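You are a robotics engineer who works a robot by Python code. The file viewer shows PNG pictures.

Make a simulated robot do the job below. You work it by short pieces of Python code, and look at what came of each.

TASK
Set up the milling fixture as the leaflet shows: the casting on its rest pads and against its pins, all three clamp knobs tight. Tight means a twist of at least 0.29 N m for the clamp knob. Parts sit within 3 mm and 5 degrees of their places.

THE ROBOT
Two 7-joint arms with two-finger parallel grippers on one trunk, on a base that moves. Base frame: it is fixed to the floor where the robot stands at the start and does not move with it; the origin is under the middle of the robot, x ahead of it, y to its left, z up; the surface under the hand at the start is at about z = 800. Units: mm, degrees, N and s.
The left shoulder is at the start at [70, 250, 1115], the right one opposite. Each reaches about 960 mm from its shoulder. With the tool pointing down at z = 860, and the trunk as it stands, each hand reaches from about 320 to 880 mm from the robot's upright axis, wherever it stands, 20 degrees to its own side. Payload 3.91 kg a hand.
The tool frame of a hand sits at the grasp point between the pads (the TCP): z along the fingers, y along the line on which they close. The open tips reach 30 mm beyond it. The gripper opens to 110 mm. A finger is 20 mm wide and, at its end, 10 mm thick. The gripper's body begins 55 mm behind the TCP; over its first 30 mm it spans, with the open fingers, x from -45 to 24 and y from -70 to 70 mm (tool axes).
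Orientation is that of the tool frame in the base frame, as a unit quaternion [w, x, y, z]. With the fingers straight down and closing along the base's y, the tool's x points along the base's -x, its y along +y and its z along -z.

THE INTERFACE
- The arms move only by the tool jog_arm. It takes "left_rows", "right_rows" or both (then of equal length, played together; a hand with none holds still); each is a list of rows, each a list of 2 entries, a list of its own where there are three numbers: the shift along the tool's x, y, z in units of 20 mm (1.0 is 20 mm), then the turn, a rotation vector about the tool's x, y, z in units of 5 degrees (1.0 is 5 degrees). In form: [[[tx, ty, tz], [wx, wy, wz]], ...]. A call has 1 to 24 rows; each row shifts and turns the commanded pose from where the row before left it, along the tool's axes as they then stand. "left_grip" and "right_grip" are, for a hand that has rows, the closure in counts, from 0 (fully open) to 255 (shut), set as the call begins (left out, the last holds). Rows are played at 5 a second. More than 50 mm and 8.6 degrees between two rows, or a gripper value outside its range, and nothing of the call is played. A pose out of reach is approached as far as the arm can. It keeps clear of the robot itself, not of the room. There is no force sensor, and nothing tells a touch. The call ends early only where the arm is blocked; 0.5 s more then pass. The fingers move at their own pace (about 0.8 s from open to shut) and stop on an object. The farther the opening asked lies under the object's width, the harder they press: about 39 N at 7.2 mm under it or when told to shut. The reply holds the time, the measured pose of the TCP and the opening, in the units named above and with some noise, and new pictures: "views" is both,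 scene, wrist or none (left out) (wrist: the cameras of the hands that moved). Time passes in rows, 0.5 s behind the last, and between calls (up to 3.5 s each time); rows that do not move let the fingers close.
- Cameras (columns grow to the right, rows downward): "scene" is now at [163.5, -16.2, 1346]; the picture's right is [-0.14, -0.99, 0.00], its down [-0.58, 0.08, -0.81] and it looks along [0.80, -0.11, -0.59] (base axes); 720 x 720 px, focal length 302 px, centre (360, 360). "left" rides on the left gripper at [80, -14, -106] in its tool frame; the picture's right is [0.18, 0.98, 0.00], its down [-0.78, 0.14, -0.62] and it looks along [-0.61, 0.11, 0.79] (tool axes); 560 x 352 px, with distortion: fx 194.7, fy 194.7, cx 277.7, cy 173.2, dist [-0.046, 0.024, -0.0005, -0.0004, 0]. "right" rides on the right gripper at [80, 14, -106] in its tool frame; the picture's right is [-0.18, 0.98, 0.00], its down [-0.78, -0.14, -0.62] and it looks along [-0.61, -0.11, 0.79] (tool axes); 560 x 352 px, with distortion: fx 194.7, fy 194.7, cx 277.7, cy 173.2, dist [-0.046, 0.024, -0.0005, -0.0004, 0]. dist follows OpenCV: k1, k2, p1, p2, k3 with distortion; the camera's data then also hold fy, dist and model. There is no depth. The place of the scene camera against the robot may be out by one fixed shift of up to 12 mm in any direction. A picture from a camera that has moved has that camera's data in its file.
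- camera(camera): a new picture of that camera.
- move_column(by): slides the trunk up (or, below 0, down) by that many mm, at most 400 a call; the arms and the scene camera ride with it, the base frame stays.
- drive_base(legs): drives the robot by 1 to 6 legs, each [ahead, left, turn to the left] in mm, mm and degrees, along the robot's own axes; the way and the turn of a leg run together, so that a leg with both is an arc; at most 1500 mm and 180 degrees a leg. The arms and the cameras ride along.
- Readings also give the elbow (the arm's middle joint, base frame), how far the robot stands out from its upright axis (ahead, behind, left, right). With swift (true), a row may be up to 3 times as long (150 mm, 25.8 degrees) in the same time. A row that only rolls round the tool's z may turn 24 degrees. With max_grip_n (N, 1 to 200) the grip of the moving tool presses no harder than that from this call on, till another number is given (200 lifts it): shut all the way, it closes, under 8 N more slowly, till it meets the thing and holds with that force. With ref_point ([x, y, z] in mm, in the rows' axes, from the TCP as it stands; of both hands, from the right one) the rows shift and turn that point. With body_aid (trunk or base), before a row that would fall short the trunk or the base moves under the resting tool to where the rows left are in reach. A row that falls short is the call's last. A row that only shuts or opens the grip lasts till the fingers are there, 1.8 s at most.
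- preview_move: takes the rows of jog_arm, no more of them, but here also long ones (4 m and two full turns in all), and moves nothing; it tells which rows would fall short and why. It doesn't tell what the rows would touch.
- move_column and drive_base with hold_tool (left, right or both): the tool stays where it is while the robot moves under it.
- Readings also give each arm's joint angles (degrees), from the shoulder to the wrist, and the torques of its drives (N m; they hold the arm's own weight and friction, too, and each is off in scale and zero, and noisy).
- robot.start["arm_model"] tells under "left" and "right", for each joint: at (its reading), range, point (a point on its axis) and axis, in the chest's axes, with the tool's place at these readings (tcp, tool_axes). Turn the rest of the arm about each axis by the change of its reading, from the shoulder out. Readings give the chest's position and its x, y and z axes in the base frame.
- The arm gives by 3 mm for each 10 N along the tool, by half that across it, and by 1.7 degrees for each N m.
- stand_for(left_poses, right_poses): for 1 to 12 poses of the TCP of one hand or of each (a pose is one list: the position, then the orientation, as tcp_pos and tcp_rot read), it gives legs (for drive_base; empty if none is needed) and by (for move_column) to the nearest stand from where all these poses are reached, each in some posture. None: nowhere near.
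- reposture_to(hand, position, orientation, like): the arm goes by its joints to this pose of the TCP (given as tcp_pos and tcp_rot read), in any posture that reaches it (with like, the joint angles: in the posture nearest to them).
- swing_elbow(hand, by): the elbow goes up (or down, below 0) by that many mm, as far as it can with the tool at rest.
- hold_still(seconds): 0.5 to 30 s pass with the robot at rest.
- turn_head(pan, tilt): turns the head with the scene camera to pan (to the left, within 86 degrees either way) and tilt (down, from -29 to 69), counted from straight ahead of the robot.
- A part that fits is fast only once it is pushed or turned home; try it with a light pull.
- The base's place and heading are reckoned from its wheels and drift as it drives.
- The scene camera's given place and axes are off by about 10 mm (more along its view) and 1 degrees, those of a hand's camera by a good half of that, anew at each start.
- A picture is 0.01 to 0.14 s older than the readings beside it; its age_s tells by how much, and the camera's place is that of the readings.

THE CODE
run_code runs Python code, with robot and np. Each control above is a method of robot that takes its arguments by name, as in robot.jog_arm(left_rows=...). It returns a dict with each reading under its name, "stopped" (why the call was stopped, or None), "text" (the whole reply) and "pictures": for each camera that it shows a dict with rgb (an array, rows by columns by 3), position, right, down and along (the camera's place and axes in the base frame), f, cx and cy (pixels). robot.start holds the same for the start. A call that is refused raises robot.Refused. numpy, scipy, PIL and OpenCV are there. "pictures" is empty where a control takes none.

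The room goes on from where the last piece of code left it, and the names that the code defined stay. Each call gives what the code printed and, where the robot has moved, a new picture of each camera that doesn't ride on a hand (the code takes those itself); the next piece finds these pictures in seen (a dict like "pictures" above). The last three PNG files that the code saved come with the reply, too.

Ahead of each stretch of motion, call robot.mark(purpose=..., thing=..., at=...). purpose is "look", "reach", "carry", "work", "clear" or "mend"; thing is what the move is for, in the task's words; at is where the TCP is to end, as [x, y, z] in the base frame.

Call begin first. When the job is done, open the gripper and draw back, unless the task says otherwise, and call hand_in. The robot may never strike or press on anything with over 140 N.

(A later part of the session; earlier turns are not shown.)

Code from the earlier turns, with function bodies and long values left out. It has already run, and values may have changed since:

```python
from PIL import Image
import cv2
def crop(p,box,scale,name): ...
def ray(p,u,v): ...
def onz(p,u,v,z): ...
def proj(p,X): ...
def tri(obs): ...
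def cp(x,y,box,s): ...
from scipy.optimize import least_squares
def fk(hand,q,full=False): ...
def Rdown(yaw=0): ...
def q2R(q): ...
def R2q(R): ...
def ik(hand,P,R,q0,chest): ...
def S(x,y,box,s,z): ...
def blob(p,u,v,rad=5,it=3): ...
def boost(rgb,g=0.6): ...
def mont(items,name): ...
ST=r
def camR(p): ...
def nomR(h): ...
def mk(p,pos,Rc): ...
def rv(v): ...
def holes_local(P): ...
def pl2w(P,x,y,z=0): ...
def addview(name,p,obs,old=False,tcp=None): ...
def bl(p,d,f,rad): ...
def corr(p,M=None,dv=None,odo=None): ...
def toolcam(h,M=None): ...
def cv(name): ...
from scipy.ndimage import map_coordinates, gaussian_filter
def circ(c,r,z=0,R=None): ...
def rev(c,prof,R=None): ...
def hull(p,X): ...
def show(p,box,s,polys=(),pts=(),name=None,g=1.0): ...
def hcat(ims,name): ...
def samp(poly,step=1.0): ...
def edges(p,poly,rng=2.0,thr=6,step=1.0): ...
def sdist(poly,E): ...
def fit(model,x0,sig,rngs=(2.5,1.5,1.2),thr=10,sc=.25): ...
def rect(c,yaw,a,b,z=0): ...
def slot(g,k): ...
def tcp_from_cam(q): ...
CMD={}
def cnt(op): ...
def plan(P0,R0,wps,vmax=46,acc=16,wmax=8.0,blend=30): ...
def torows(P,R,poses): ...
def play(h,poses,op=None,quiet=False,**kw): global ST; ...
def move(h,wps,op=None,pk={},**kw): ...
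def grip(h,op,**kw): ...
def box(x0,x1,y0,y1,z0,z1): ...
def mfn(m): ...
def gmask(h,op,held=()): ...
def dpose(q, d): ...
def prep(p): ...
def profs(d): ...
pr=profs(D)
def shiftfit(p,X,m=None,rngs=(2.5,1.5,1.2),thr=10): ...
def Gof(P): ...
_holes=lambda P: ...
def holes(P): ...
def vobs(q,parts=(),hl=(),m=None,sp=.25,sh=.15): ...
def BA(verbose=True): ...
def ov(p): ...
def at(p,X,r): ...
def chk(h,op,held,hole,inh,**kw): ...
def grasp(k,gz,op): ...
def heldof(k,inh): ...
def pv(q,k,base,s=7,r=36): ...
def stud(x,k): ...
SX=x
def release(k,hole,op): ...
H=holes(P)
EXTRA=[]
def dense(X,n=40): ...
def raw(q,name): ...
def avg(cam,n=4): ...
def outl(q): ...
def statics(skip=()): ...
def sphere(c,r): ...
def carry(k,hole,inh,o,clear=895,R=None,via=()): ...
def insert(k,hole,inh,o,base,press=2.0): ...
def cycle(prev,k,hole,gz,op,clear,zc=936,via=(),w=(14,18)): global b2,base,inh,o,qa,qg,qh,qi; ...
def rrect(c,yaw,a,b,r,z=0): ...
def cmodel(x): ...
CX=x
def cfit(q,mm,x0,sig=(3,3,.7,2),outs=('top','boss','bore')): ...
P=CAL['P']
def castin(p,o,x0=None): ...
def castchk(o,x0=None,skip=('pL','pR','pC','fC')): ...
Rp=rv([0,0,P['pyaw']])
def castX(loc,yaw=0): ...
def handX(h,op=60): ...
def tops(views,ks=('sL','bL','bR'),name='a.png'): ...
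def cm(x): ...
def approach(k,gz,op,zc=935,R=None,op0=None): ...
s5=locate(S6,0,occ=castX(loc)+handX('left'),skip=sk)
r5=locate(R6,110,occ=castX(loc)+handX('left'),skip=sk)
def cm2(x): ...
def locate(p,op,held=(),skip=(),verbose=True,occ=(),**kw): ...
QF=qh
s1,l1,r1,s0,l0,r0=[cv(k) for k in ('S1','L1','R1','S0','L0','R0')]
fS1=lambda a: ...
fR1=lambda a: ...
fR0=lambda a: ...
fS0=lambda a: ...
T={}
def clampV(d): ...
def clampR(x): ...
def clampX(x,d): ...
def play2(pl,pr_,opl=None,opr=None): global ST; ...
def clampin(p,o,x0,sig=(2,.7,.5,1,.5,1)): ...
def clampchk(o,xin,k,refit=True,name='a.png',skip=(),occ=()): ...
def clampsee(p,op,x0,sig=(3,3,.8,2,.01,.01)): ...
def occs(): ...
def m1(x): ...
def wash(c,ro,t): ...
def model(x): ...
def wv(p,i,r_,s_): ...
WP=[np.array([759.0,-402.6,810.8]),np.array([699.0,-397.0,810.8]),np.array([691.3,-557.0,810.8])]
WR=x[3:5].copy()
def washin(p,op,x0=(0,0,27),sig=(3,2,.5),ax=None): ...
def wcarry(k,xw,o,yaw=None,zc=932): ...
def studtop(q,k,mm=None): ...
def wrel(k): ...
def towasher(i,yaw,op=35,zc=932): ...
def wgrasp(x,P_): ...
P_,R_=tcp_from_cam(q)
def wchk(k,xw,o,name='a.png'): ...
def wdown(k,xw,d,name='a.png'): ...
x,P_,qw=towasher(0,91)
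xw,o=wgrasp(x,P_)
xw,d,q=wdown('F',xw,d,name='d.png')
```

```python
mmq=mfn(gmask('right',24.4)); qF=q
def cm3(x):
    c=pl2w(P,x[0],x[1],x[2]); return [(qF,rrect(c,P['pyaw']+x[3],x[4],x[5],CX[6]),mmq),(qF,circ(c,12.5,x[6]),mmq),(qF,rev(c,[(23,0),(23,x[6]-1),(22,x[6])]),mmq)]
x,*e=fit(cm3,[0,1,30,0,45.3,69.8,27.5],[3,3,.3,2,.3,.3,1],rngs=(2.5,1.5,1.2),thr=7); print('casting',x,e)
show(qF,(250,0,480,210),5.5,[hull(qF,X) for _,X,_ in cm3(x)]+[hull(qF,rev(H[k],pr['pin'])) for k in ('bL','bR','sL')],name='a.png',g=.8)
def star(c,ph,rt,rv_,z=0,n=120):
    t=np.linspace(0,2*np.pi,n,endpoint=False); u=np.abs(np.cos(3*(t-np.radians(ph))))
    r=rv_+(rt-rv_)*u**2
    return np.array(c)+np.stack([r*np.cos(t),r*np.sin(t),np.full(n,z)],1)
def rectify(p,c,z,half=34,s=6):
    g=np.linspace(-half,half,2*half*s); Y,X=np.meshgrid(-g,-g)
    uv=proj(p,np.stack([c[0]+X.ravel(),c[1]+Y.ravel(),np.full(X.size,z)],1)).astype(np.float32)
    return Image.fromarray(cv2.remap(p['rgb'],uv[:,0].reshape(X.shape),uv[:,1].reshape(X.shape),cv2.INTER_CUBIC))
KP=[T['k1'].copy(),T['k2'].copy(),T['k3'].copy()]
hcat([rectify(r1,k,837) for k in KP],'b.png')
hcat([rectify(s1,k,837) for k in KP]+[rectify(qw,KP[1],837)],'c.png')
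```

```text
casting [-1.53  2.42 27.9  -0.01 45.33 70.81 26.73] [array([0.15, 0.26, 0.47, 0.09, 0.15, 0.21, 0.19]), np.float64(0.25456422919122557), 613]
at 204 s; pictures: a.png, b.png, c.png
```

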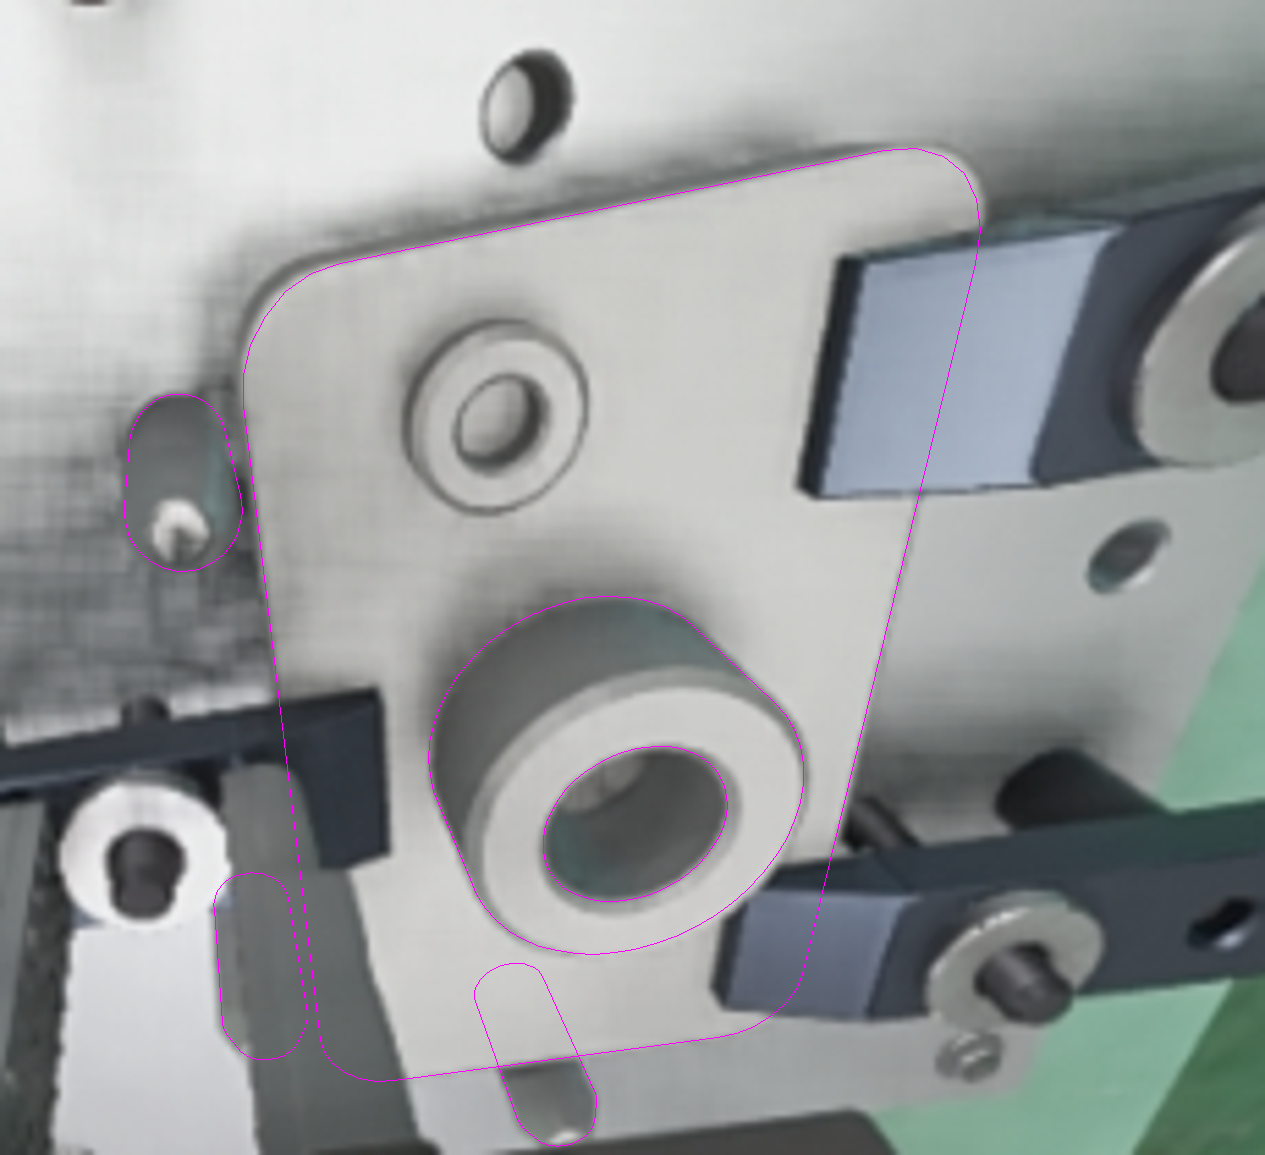

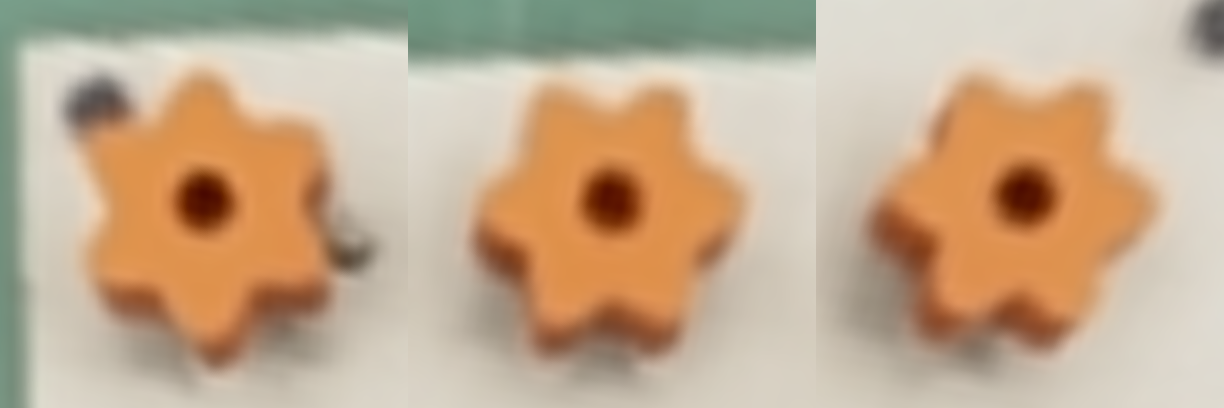

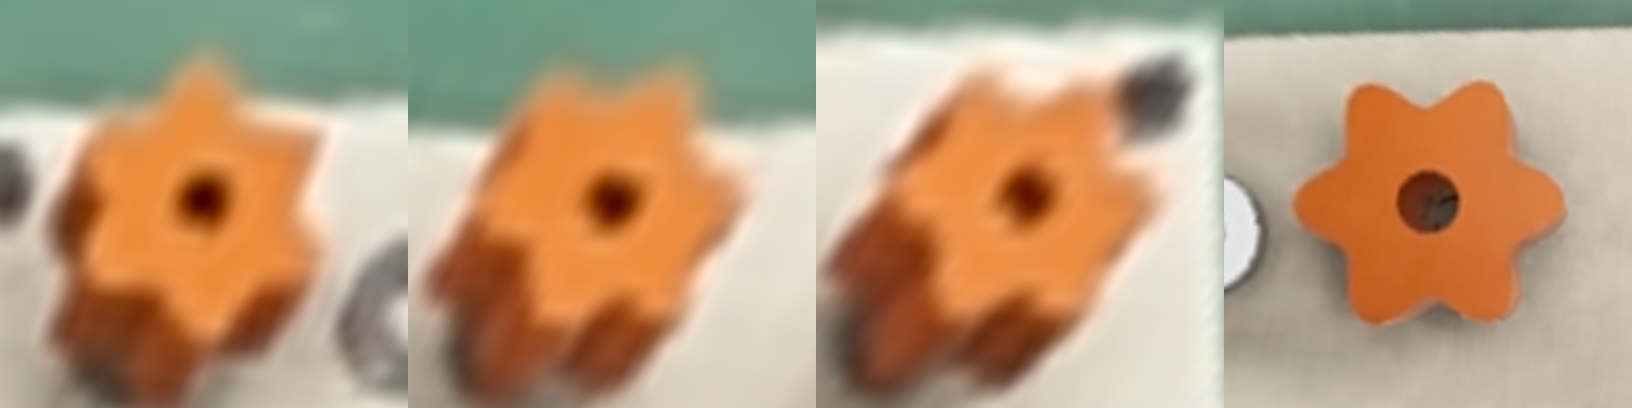

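```python
S11=avg('scene'); L11=avg('left')
hx=handX('right',30)
s11=locate(S11,0,occ=occs()+hx,skip=['ctop','cbore']); l11=locate(L11,30.6,occ=occs()+hx,skip=['ctop','cbore'])
qF2=locate(avg('right'),24.4,[rev(xw,[(13,0),(13,4)])],occ=occs(),skip=['ctop','cbore'])
def boss(x): return rev(pl2w(P,x[0],x[1],x[2]),[(23,0),(23,x[3]-1.2),(21.8,x[3])])
def cm4(x):
    c=pl2w(P,x[0],x[1],x[2]); o_=[]
    for pp,m in ((qF2,mmq),(l11,None),(s11,None),(s5,None),(r5,None)): o_+=[(pp,boss(x),m),(pp,circ(c,x[4],x[3]),m)]
    return o_
x,*e=fit(cm4,[-.5,1,30,26,12.3],[3,3,2,2,1],rngs=(2,1.5,1.2),thr=7); print('boss',x,e); xb=x
def cm5(x):
    c=pl2w(P,x[0],x[1],x[2]); return [(pp,rrect(c,P['pyaw']+x[3],x[4],x[5],CX[6]),m) for pp,m in ((qF2,mmq),(l11,None),(s11,None),(s5,None),(r5,None),(QF,mfn(gmask('left',17))))]
x,*e=fit(cm5,[-.5,1,30,0,45.5,70.3],[3,3,2,2,1,1],rngs=(2,1.5,1.2),thr=7); print('flange',x,e); xf=x
hcat([rectify(qF2,H['bR']+[-8,0,0],P['pz']+30,half=18,s=14),rectify(QF,H['bR']+[-8,0,0],P['pz']+30,half=18,s=14),rectify(QF,H['bL']+[-8,0,0],P['pz']+30,half=18,s=14)],'a.png')
show(l11,(40,60,210,190),7,[hull(l11,boss(xb)),hull(l11,cm5(xf)[0][1])]+[hull(l11,rev(H[k],pr['pin'])) for k in ('bL','bR','sL')],name='b.png')
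```

```text
locate n=733 objs=15 med=0.18 d [-0.02  0.04  0.43  0.05 -0.01 -0.02] sd [0.57 0.55 0.51]
locate n=743 objs=18 med=0.21 d [ 0.16  0.17  1.6   0.05 -0.03  0.07] sd [0.34 0.23 0.16]
locate n=107 objs=4 med=0.28 d [-0.05  0.25  0.72 -0.02  0.03 -0.06] sd [0.24 0.31 0.29]
boss [-0.74  1.07 32.5  24.22 12.02] [array([0.04, 0.05, 0.12, 0.14, 0.06]), np.float64(0.19306773261154114), 805]
flange [-0.68  1.4  29.63 -0.15 44.85 69.87] [array([0.04, 0.04, 0.07, 0.05, 0.04, 0.04]), np.float64(0.2779544135199544), 1456]
at 204 s; pictures: a.png, b.png
```

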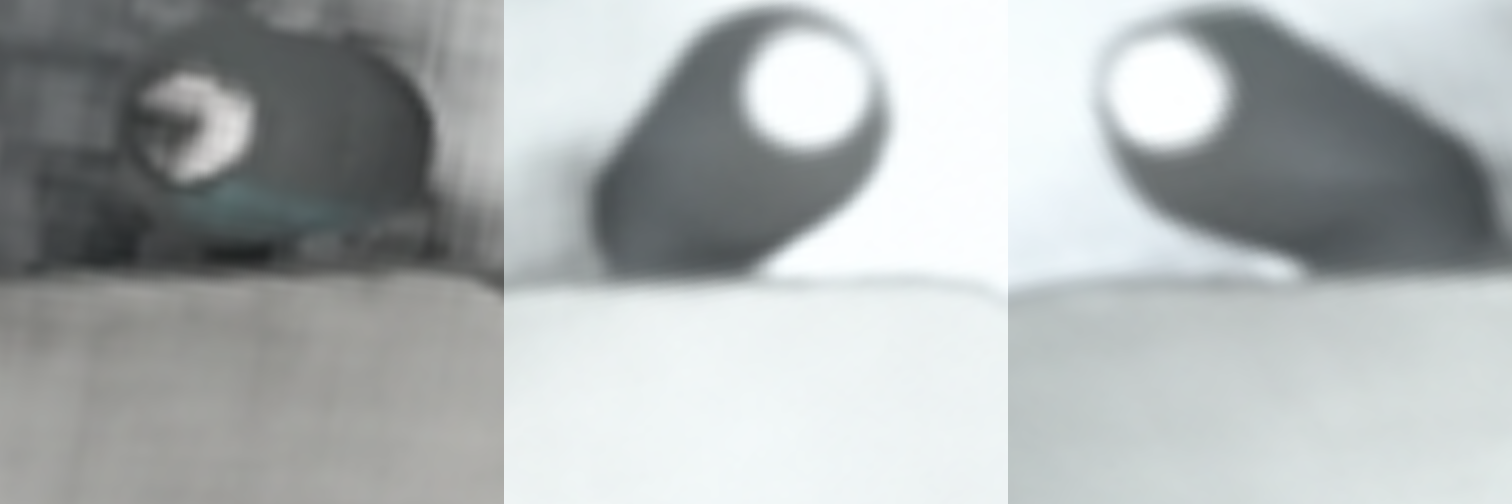

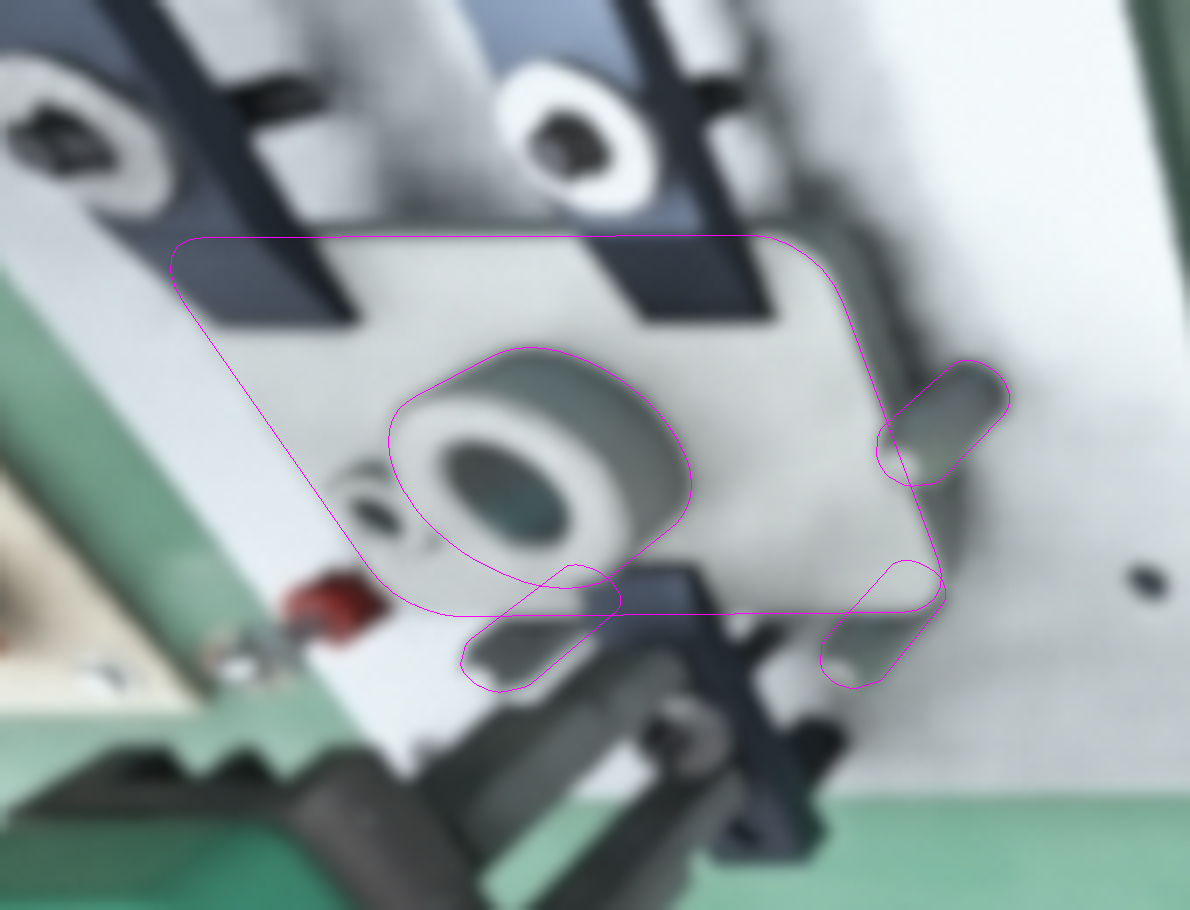

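```python
wrel('F')
bt=pl2w(P,0.2,1.1,0); c,R=CMD['right']; off=np.array([1.2,-0.7,-2.5])
robot.mark(purpose='mend',thing='casting',at=(bt+[0,0,77]).round(1).tolist())
R=Rdown(91.3)
poses=plan(*CMD['right'],[([c[0],c[1],921],R),([bt[0]+off[0],bt[1]+off[1],921],R),(bt+off+[0,0,92],R)],blend=8,vmax=25)
play('right',poses[:2],op=35); play('right',poses[2:],op=56)
def bosschk(op,name='a.png'):
    p=avg('right'); q=locate(p,op,occ=occs(),skip=['ctop','cbore']); P_,R_=tcp_from_cam(q); mm=mfn(gmask('right',op))
    def mdl(x):
        c=pl2w(P,x[0],x[1],29.8); return [(q,rrect(c,P['pyaw']+x[2],45,70,CX[6]),mm),(q,circ(c,12.2,26.9),mm)]
    x,*e=fit(mdl,[0,1.2,0],[3,3,2],rngs=(2.5,1.5,1.2),thr=7)
    loc=rv([0,0,-P['pyaw']])@(P_+R_@[0,0,25]-pl2w(P,0,0)); print('casting',x,e,'grip point in the plate',loc,'cmd-actual',CMD['right'][0]-P_)
    show(q,(130,0,450,230),4.2,[hull(q,X) for _,X,_ in mdl(x)]+[hull(q,rev(H[k],pr['pin'])) for k in ('bL','bR','sL')]+outl(q),name=name,g=.8)
    return x,loc,q
xc,loc,q=bosschk(56)
```

```text
t=205.1 right rows=2 cmd=[ 756.1 -117.1  897.5] read-cmd=[-1.2  0.3  0.7] rot=[-0.1  0.2  0.1] op=35.6 q=[97, 18, -103, 88, 98, -80, -22] tq=[24.1, -0.7, 8.74, -1.82, -0.11, -0.3, -0.19]
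t=206.0 right rows=2 cmd=[ 752.1 -117.   920.3] read-cmd=[-2.  -0.4  0.5] rot=[-0.   0.2  0.3] op=35.6 q=[99, 18, -102, 89, 98, -81, -22] tq=[24.37, -0.66, 9.01, -1.95, -0.11, -0.29, -0.13]
t=207.2 right rows=4 cmd=[ 689.7 -116.3  913.9] read-cmd=[-1.6 -0.3  0.2] rot=[-0.1  0.1  0.3] op=56.2 q=[99, 20, -102, 101, 97, -79, -12] tq=[22.57, -0.96, 8.57, -1.49, -0.31, -0.18, -0.14]
locate n=193 objs=6 med=0.18 d [ 0.34  0.29  0.92 -0.02 -0.04 -0.06] sd [0.25 0.23 0.18]
casting [-1.27  1.15  0.13] [array([0.08, 0.04, 0.12]), np.float64(0.21644258847593534), 324] grip point in the plate [-0.27  0.12 66.17] cmd-actual [ 1.66  0.23 -1.67]
at 207 s; pictures: scene, a.png
```

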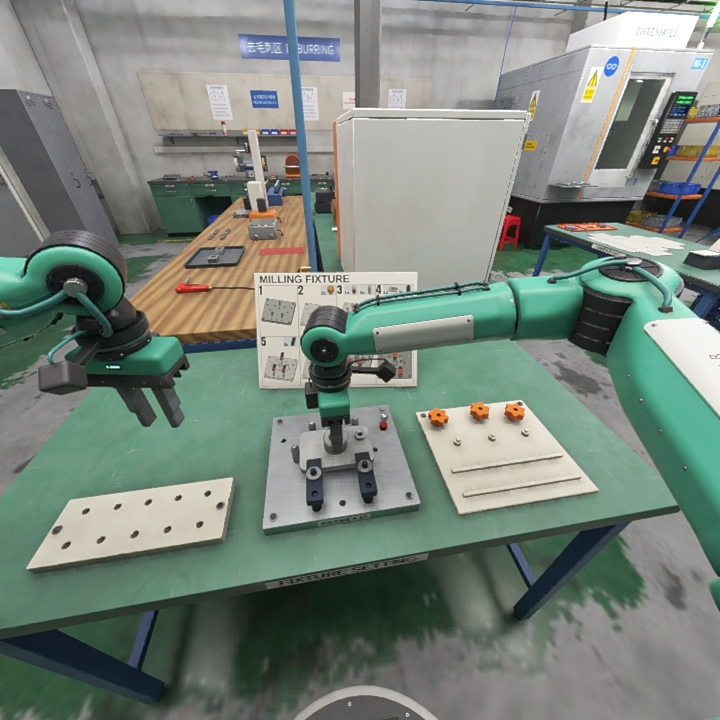

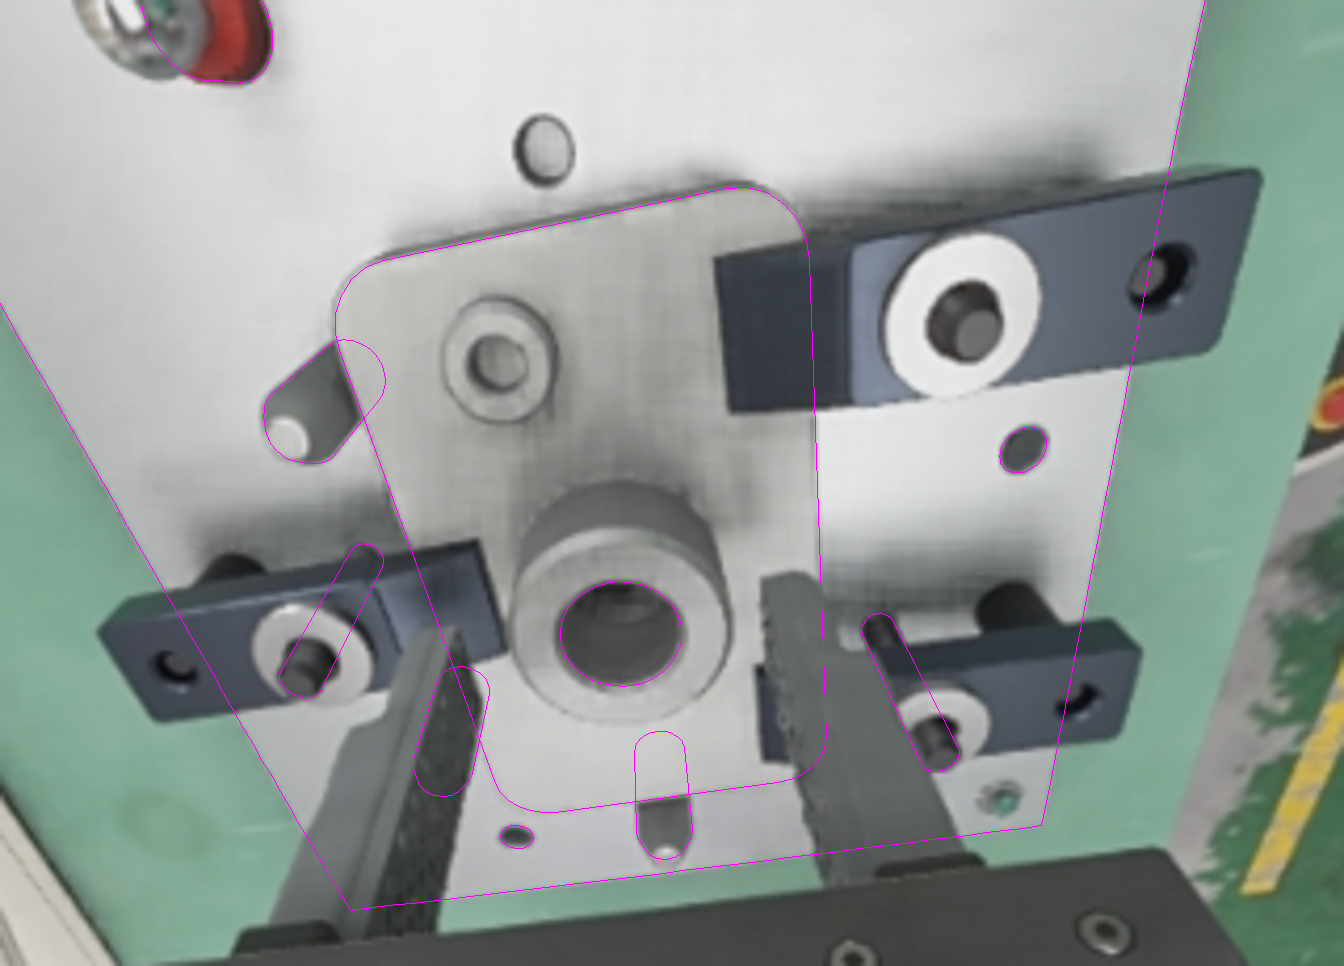

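```python
c,R=CMD['right']
move('right',[(c+Rp@[-0.5,1.0,-14.8],R,8)],op=56)
r=grip('right',0); o=r['right_opening']
c,R=CMD['right']
play('right',[(c+Rp@[1.0,0,0],R),(c+Rp@[2.0,0,0],R)],op=0)
xc,loc,q=bosschk(o)
```

```text
t=208.0 right rows=3 cmd=[ 689.2 -115.3  899.1] read-cmd=[-1.5  0.3  2.5] rot=[-0.1  0.1  0.3] op=56.2 q=[98, 20, -103, 101, 96, -78, -12] tq=[23.24, -1.78, 8.91, -1.38, -0.25, -0.23, -0.19]
t=209.0 right rows=1 cmd=[ 689.2 -115.3  899.1] read-cmd=[-1.6  0.3  2.7] rot=[-0.1  0.1  0.3] op=43.5 q=[98, 20, -103, 101, 96, -79, -12] tq=[22.64, -1.45, 8.91, -1.91, -0.05, -0.33, -0.16]
t=209.7 right rows=2 cmd=[ 691.2 -115.3  899.1] read-cmd=[-1.6 -0.5  2.5] rot=[-0.1  0.2  0.3] op=43.5 q=[98, 20, -103, 100, 96, -79, -12] tq=[24.3, -0.74, 9.01, -2.54, -0.72, -0.36, -0.13]
locate n=164 objs=6 med=0.21 d [ 1.43 -0.66  0.81 -0.   -0.14 -0.06] sd [0.22 0.21 0.17]
casting [ 0.58  0.64 -0.05] [array([0.08, 0.03, 0.1 ]), np.float64(0.20146099890686742), 357] grip point in the plate [ 0.71  0.87 52.35] cmd-actual [ 2.14  0.49 -2.65]
at 210 s; pictures: scene, a.png
```

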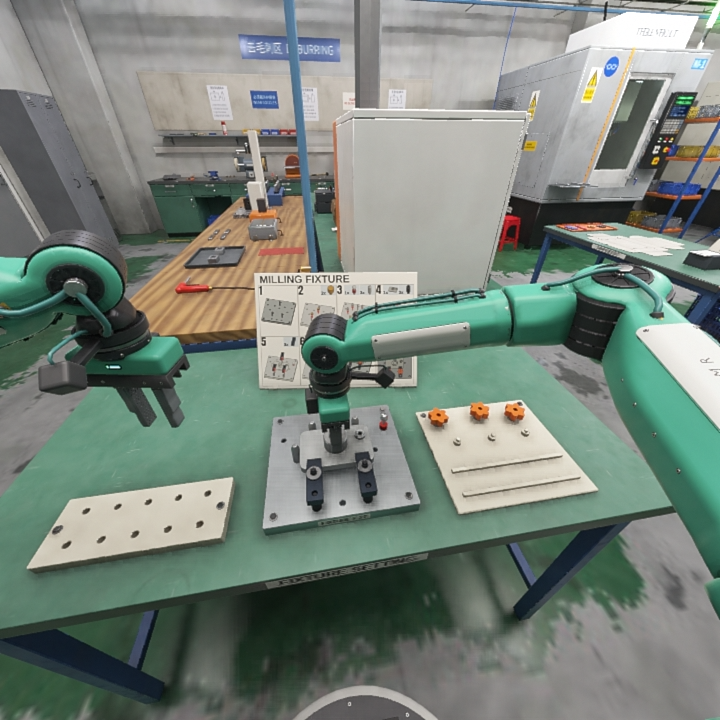

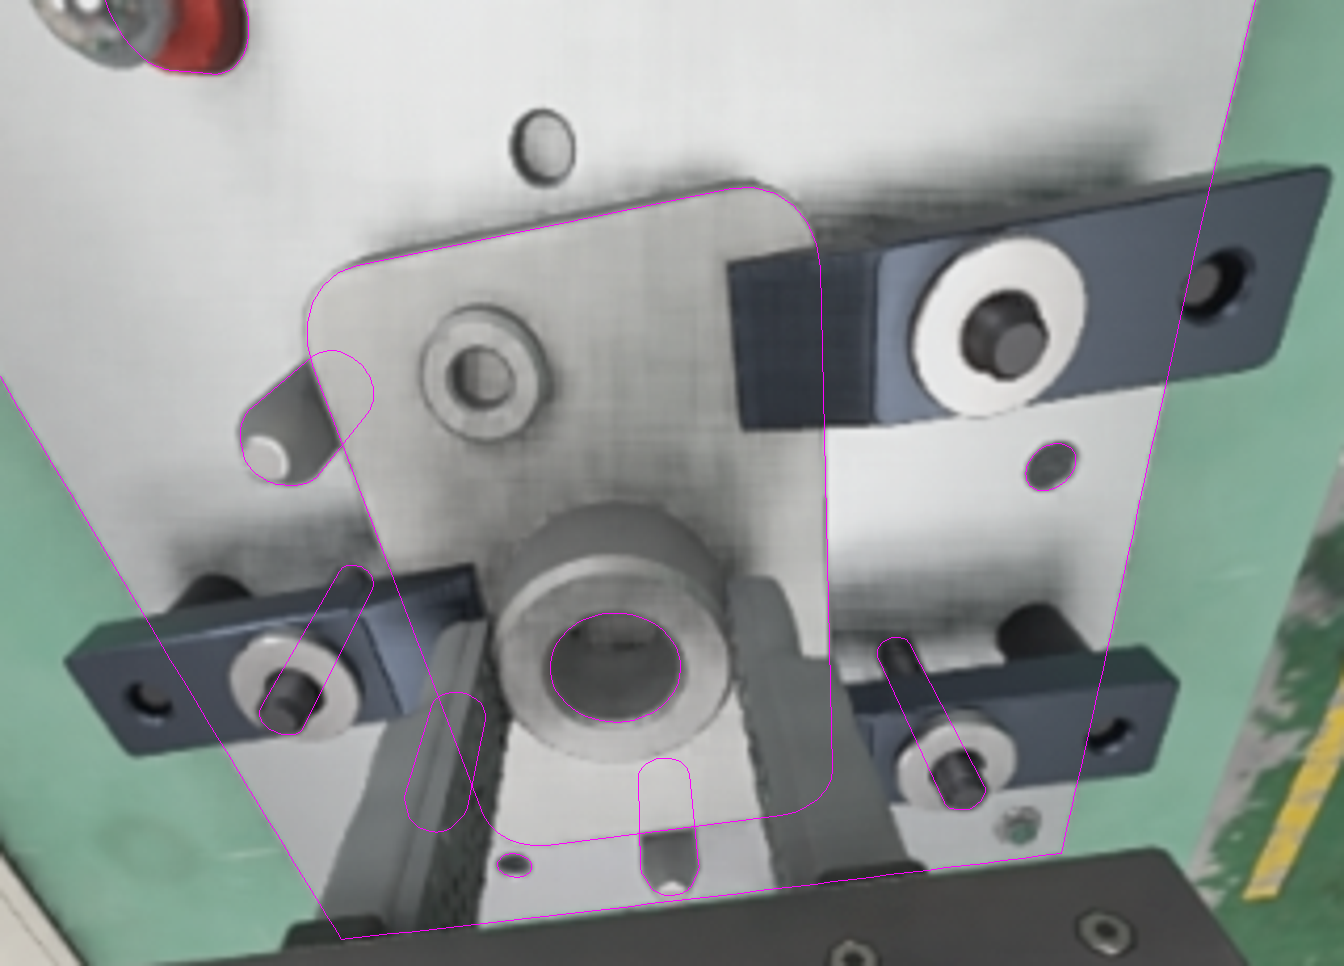

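```python
c,R=CMD['right']
play('right',[(c+Rp@[0.8,0.45,0],R)],op=0)
xc,loc,q=bosschk(o)
S12=avg('scene'); L12=avg('left'); hx=handX('right',44)
s12=locate(S12,0,occ=occs()+hx,skip=['ctop','cbore']); l12=locate(L12,30.6,occ=occs()+hx,skip=['ctop','cbore'])
tops([s12,l12,q],name='b.png')
```

```text
t=210.3 right rows=1 cmd=[ 691.9 -114.8  899.1] read-cmd=[-1.8 -0.8  2.5] rot=[-0.2  0.2  0.2] op=43.5 q=[98, 20, -103, 100, 96, -79, -13] tq=[23.37, -1.14, 9.53, -3.03, -0.95, 0.19, -0.12]
locate n=161 objs=6 med=0.20 d [ 0.36 -0.15 -0.37  0.01 -0.04 -0.11] sd [0.22 0.21 0.17]
casting [ 1.3   0.86 -0.12] [array([0.07, 0.03, 0.1 ]), np.float64(0.1820459909028216), 352] grip point in the plate [ 1.31  1.09 52.48] cmd-actual [ 2.32  0.69 -2.78]
locate n=713 objs=15 med=0.17 d [-0.02  0.09  0.42  0.04 -0.01 -0.03] sd [0.58 0.56 0.51]
locate n=699 objs=17 med=0.20 d [ 0.12  0.11  1.63  0.04 -0.05  0.07] sd [0.34 0.24 0.16]
at 210 s; pictures: scene, a.png, b.png
```

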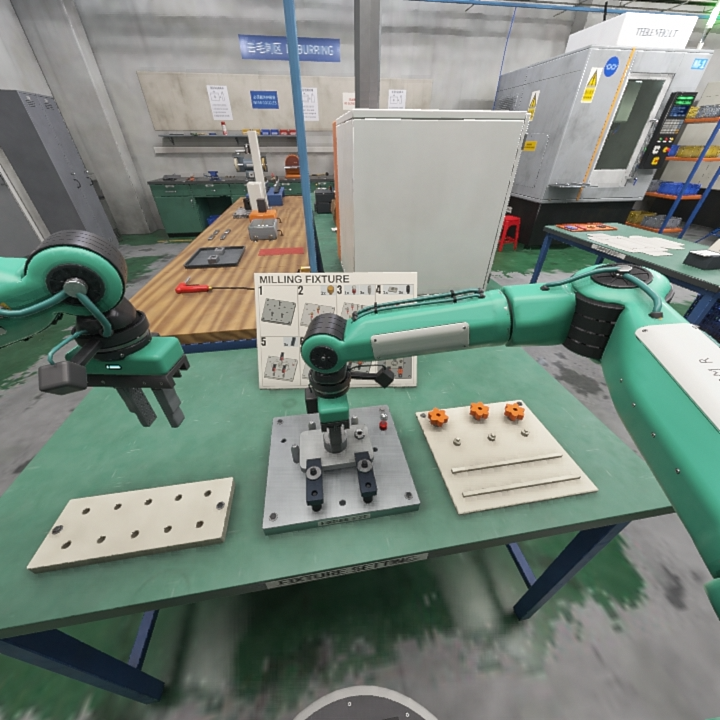

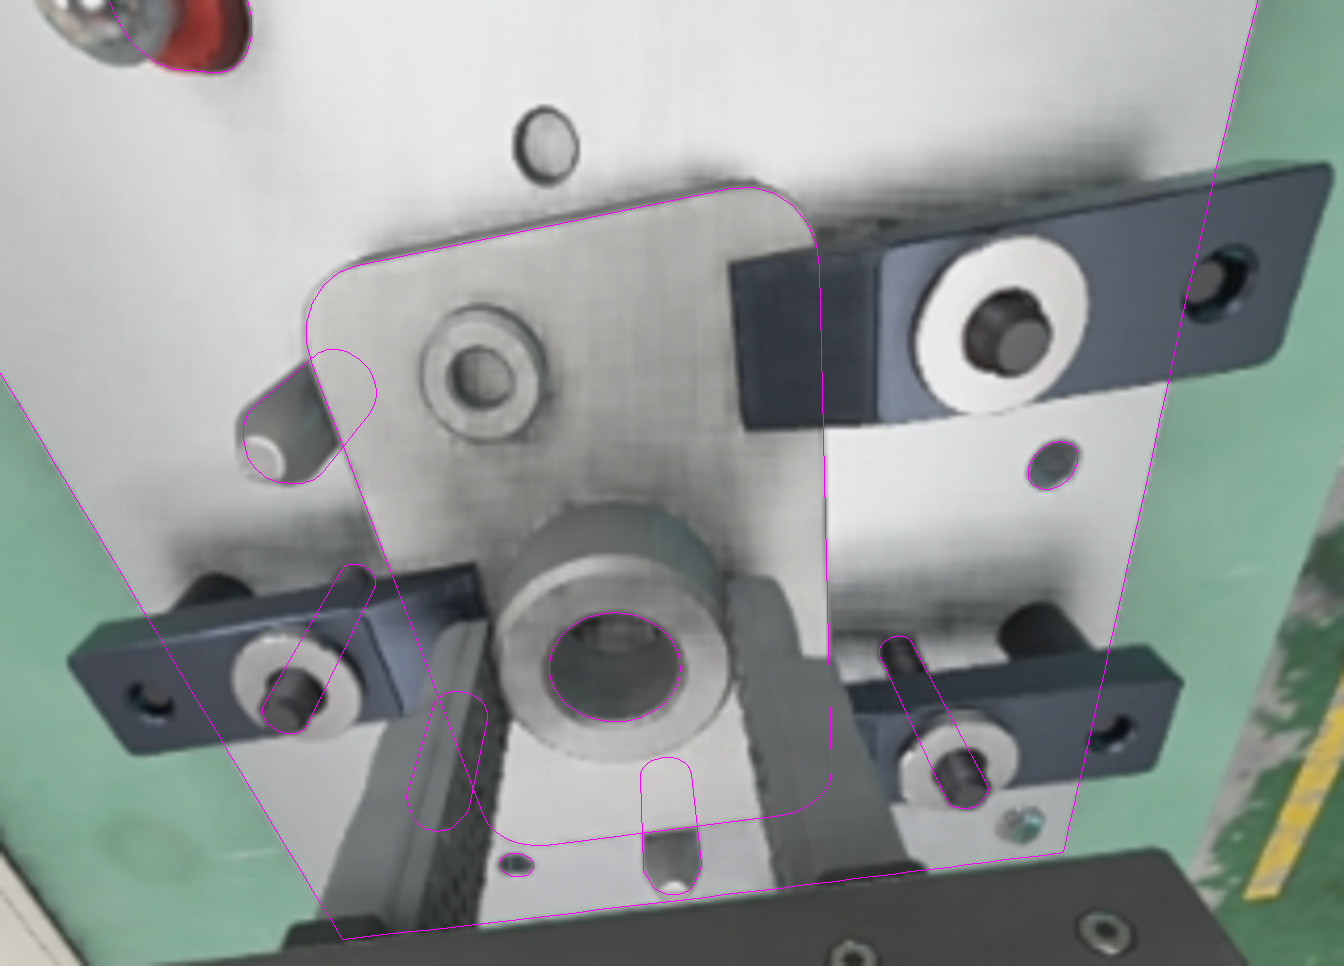

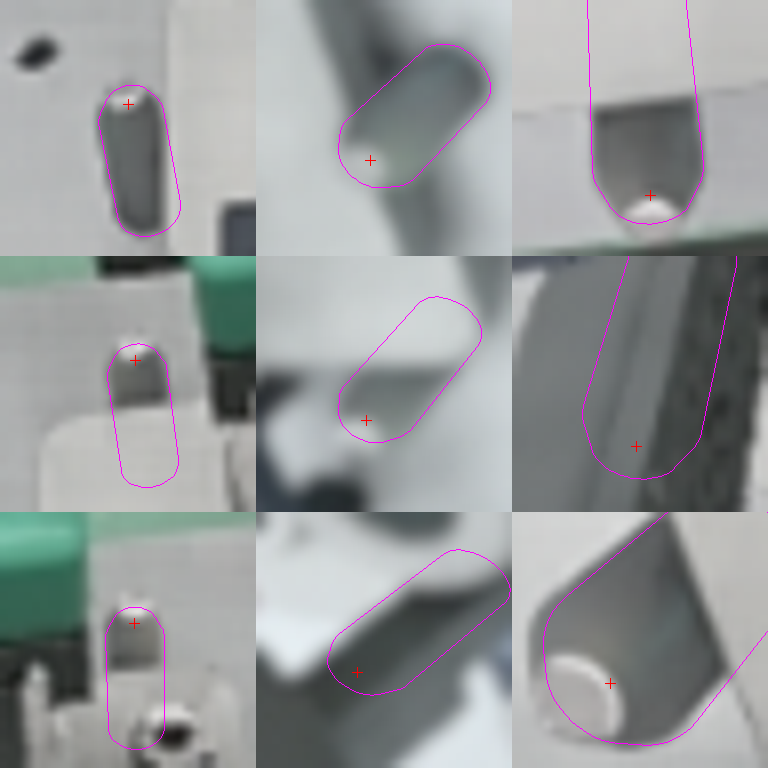

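```python
CL=np.array([1.3,0.9,29.8,-0.1]); cc=pl2w(P,*CL[:3]); EXTRA[:]=[('ctop',rrect(cc,P['pyaw']+CL[3],45,70,CX[6])),('cbore',circ(cc,12.2,26.9))]
def star(c,ph,k,n=120,R=None):
    t=np.linspace(0,2*np.pi,n,endpoint=False); r=k[0]+k[1]*np.cos(6*t)+k[2]*np.cos(12*t)+k[3]*np.cos(18*t); t=t+np.radians(ph)
    L=np.stack([r*np.cos(t),r*np.sin(t),0*t],1); return np.array(c)+(L if R is None else L@R.T)
def fitcurve(model,x0,sig,rngs=(3,2,1.2),thr=8):
    x0=np.array(x0,float); x=x0.copy(); sig=np.array(sig,float)
    for rng in rngs:
        Ds=[]
        for p,Y,m in model(x):
            prep(p); u=proj(p,Y); t=np.roll(u,-1,0)-np.roll(u,1,0); n=np.stack([t[:,1],-t[:,0]],1)/np.hypot(*t.T)[:,None]
            tt=np.arange(-rng-.5,rng+.51,.125); Z=u[:,None]+tt[None,:,None]*n[:,None]
            V=np.stack([map_coordinates(p['sp'][c],[Z[...,1],Z[...,0]],order=3,prefilter=False,mode='nearest') for c in range(3)],-1)
            Gm=np.linalg.norm(V[:,8:]-V[:,:-8],axis=-1); t2=tt[4:-4]; a=Gm.argmax(1); ok=(Gm.max(1)>thr)&(a>0)&(a<len(t2)-1)
            ok&=(u[:,0]>3)&(u[:,1]>3)&(u[:,0]<p['rgb'].shape[1]-4)&(u[:,1]<p['rgb'].shape[0]-4)
            if m is not None: ok&=m(u)
            w=min(1,np.sqrt(np.hypot(*t.T).mean()/2))
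            Ds.append((ok,n[ok],(u+t2[a][:,None]*n)[ok],w))
        f=lambda x:np.concatenate([((proj(p,Y)[ok]-E)*n).sum(1)*w/.5 for (p,Y,m),(ok,n,E,w) in zip(model(x),Ds)])
        for j in range(3):
            e=f(x); w_=1/np.sqrt(1+(e/(.8 if j else 3))**2)
            r=least_squares(lambda x:np.r_[f(x)*w_,(x-x0)/sig],x,x_scale=np.minimum(sig,1)); x=r.x
    return x,np.sqrt(np.diag(np.linalg.pinv(r.jac.T@r.jac))),np.median(np.abs(f(x)))*.5,len(e)
x,*e=fitcurve(lambda x:[(qw,star([x[0],x[1],837],x[2],x[3:7]),None),(qw,circ([x[0],x[1],837],x[7]),None)],[760.5,-454.8,29,19.2,3.2,0,0,5.2],[3,3,5,2,2,1,1,1],rngs=(4,3,2,1.2)); print(x,e); KS=x[3:7].copy(); KH=x[7]
show(qw,(190,20,310,130),8,[proj(qw,star([x[0],x[1],837],x[2],KS))],name='a.png')
KN=[]
for k,ph in zip(KP,(-1,29,28)):
    x,*e=fitcurve(lambda x:[(p,Y,None) for p in (r1,s1,r0) for Y in (star(x[:3],x[3],KS),circ(x[:3],KH))],np.r_[k[:2],837,ph],[3,3,2,6],rngs=(1.5,1.2)); print(x,e); KN.append(x)
hcat([show(r1,at(r1,x[:3],18),10,[proj(r1,star(x[:3],x[3],KS))]) for x in KN],'b.png')
```

```text
[ 760.87 -454.85   31.24   19.26    3.27    0.02    0.03    5.19] [array([0.04, 0.04, 0.16, 0.04, 0.05, 0.05, 0.05, 0.05]), np.float64(0.08448984937185029), 167]
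[ 754.75 -352.35  836.87    0.99] [array([0.26, 0.13, 0.39, 0.56]), np.float64(0.13228648166785373), 464]
[ 760.44 -454.47  837.56   31.25] [array([0.31, 0.19, 0.43, 0.61]), np.float64(0.1373894345042347), 470]
[ 746.7  -533.75  837.31   25.83] [array([0.31, 0.27, 0.46, 0.61]), np.float64(0.1066436803142584), 435]
at 210 s; pictures: a.png, b.png
```

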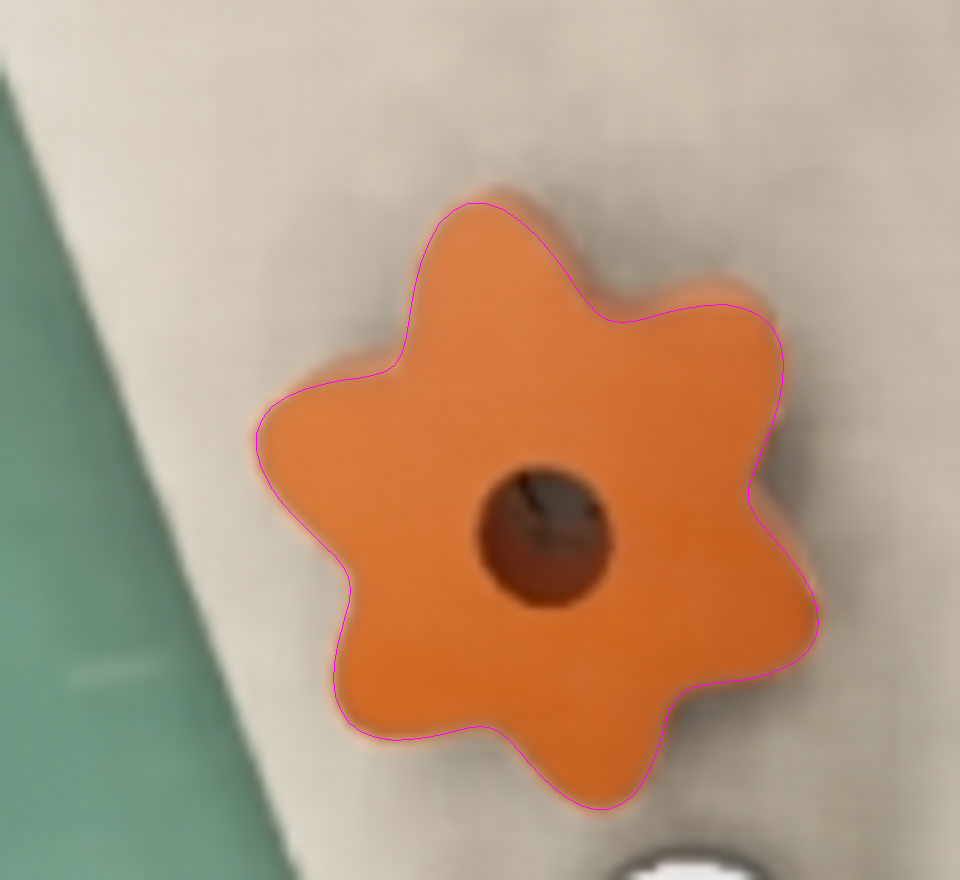

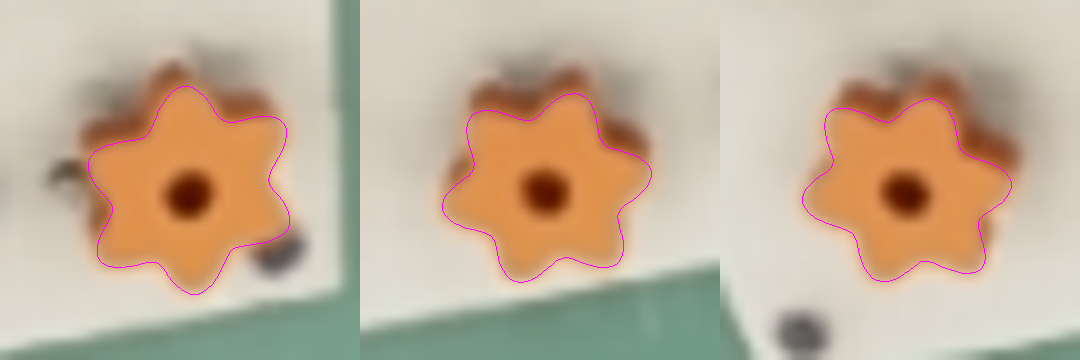

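```python
robot.mark(purpose='clear',thing='casting',at=(bt+[0,0,105]).round(1).tolist())
c,R=CMD['right']; play('right',[(c+Rp@[-0.5,0,0],R),(c+Rp@[-0.6,0,0],R)],op=55)
def toknob(i,yaw,zc=935,op=55):
    k=KN[i]; c=CMD['right'][0]; R=Rdown(yaw)
    robot.mark(purpose='reach',thing='clamp knob',at=[round(k[0],1),round(k[1],1),853.5])
    move('right',[([c[0],c[1],zc],None),([k[0]+1.8,k[1]-.8,925],R),([k[0]+1.8,k[1]-.8,876],R,30)],op=op,pk=dict(blend=25))
    p=avg('right'); q=corr(prep(p)); mm=mfn(gmask('right',op))
    x,*e=fitcurve(lambda x:[(q,star(x[:3],x[3],KS),mm),(q,circ(x[:3],KH),mm)],np.r_[k[:2],837.2,k[3]],[3,3,.7,3],rngs=(4,2.5,1.5,1.2))
    P_,R_=tcp_from_cam(q); print('knob',x,e,'tcp',P_,'cmd-actual',CMD['right'][0]-P_,'yaw',np.degrees(np.arctan2(-R_[1,0],-R_[0,0])))
    show(q,(190,70,370,220),5,[proj(q,star(x[:3],x[3],KS)),hull(q,circ(x[:3],KH))],name='c.png',g=.9)
    return x,P_,q
x,P_,qk=toknob(0,181)
```

```text
t=211.1 right rows=2 cmd=[ 691.3 -114.8  899.1] read-cmd=[-0.7  1.2  2.9] rot=[-0.3  0.3  0.2] op=54.6 q=[98, 20, -103, 100, 96, -79, -13] tq=[22.86, -1.87, 8.46, -1.41, -0.24, -0.17, -0.23]
t=215.3 right rows=16 cmd=[ 756.5 -353.1  876. ] read-cmd=[-0.3 -0.5  0.1] rot=[ 0.3  0.1 -0.1] op=54.6 q=[94, 46, -102, 98, 92, -80, -130] tq=[21.08, -2.77, 8.64, -1.15, -0.19, -0.2, -0.12]
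knob [ 756.85 -352.47  837.03    0.97] [array([0.21, 0.07, 0.35, 0.26]), np.float64(0.0862583032718748), 163] tcp [ 756.52 -353.74  875.34] cmd-actual [0.02 0.6  0.66] yaw -179.02162245428747
at 215 s; pictures: scene, c.png
```

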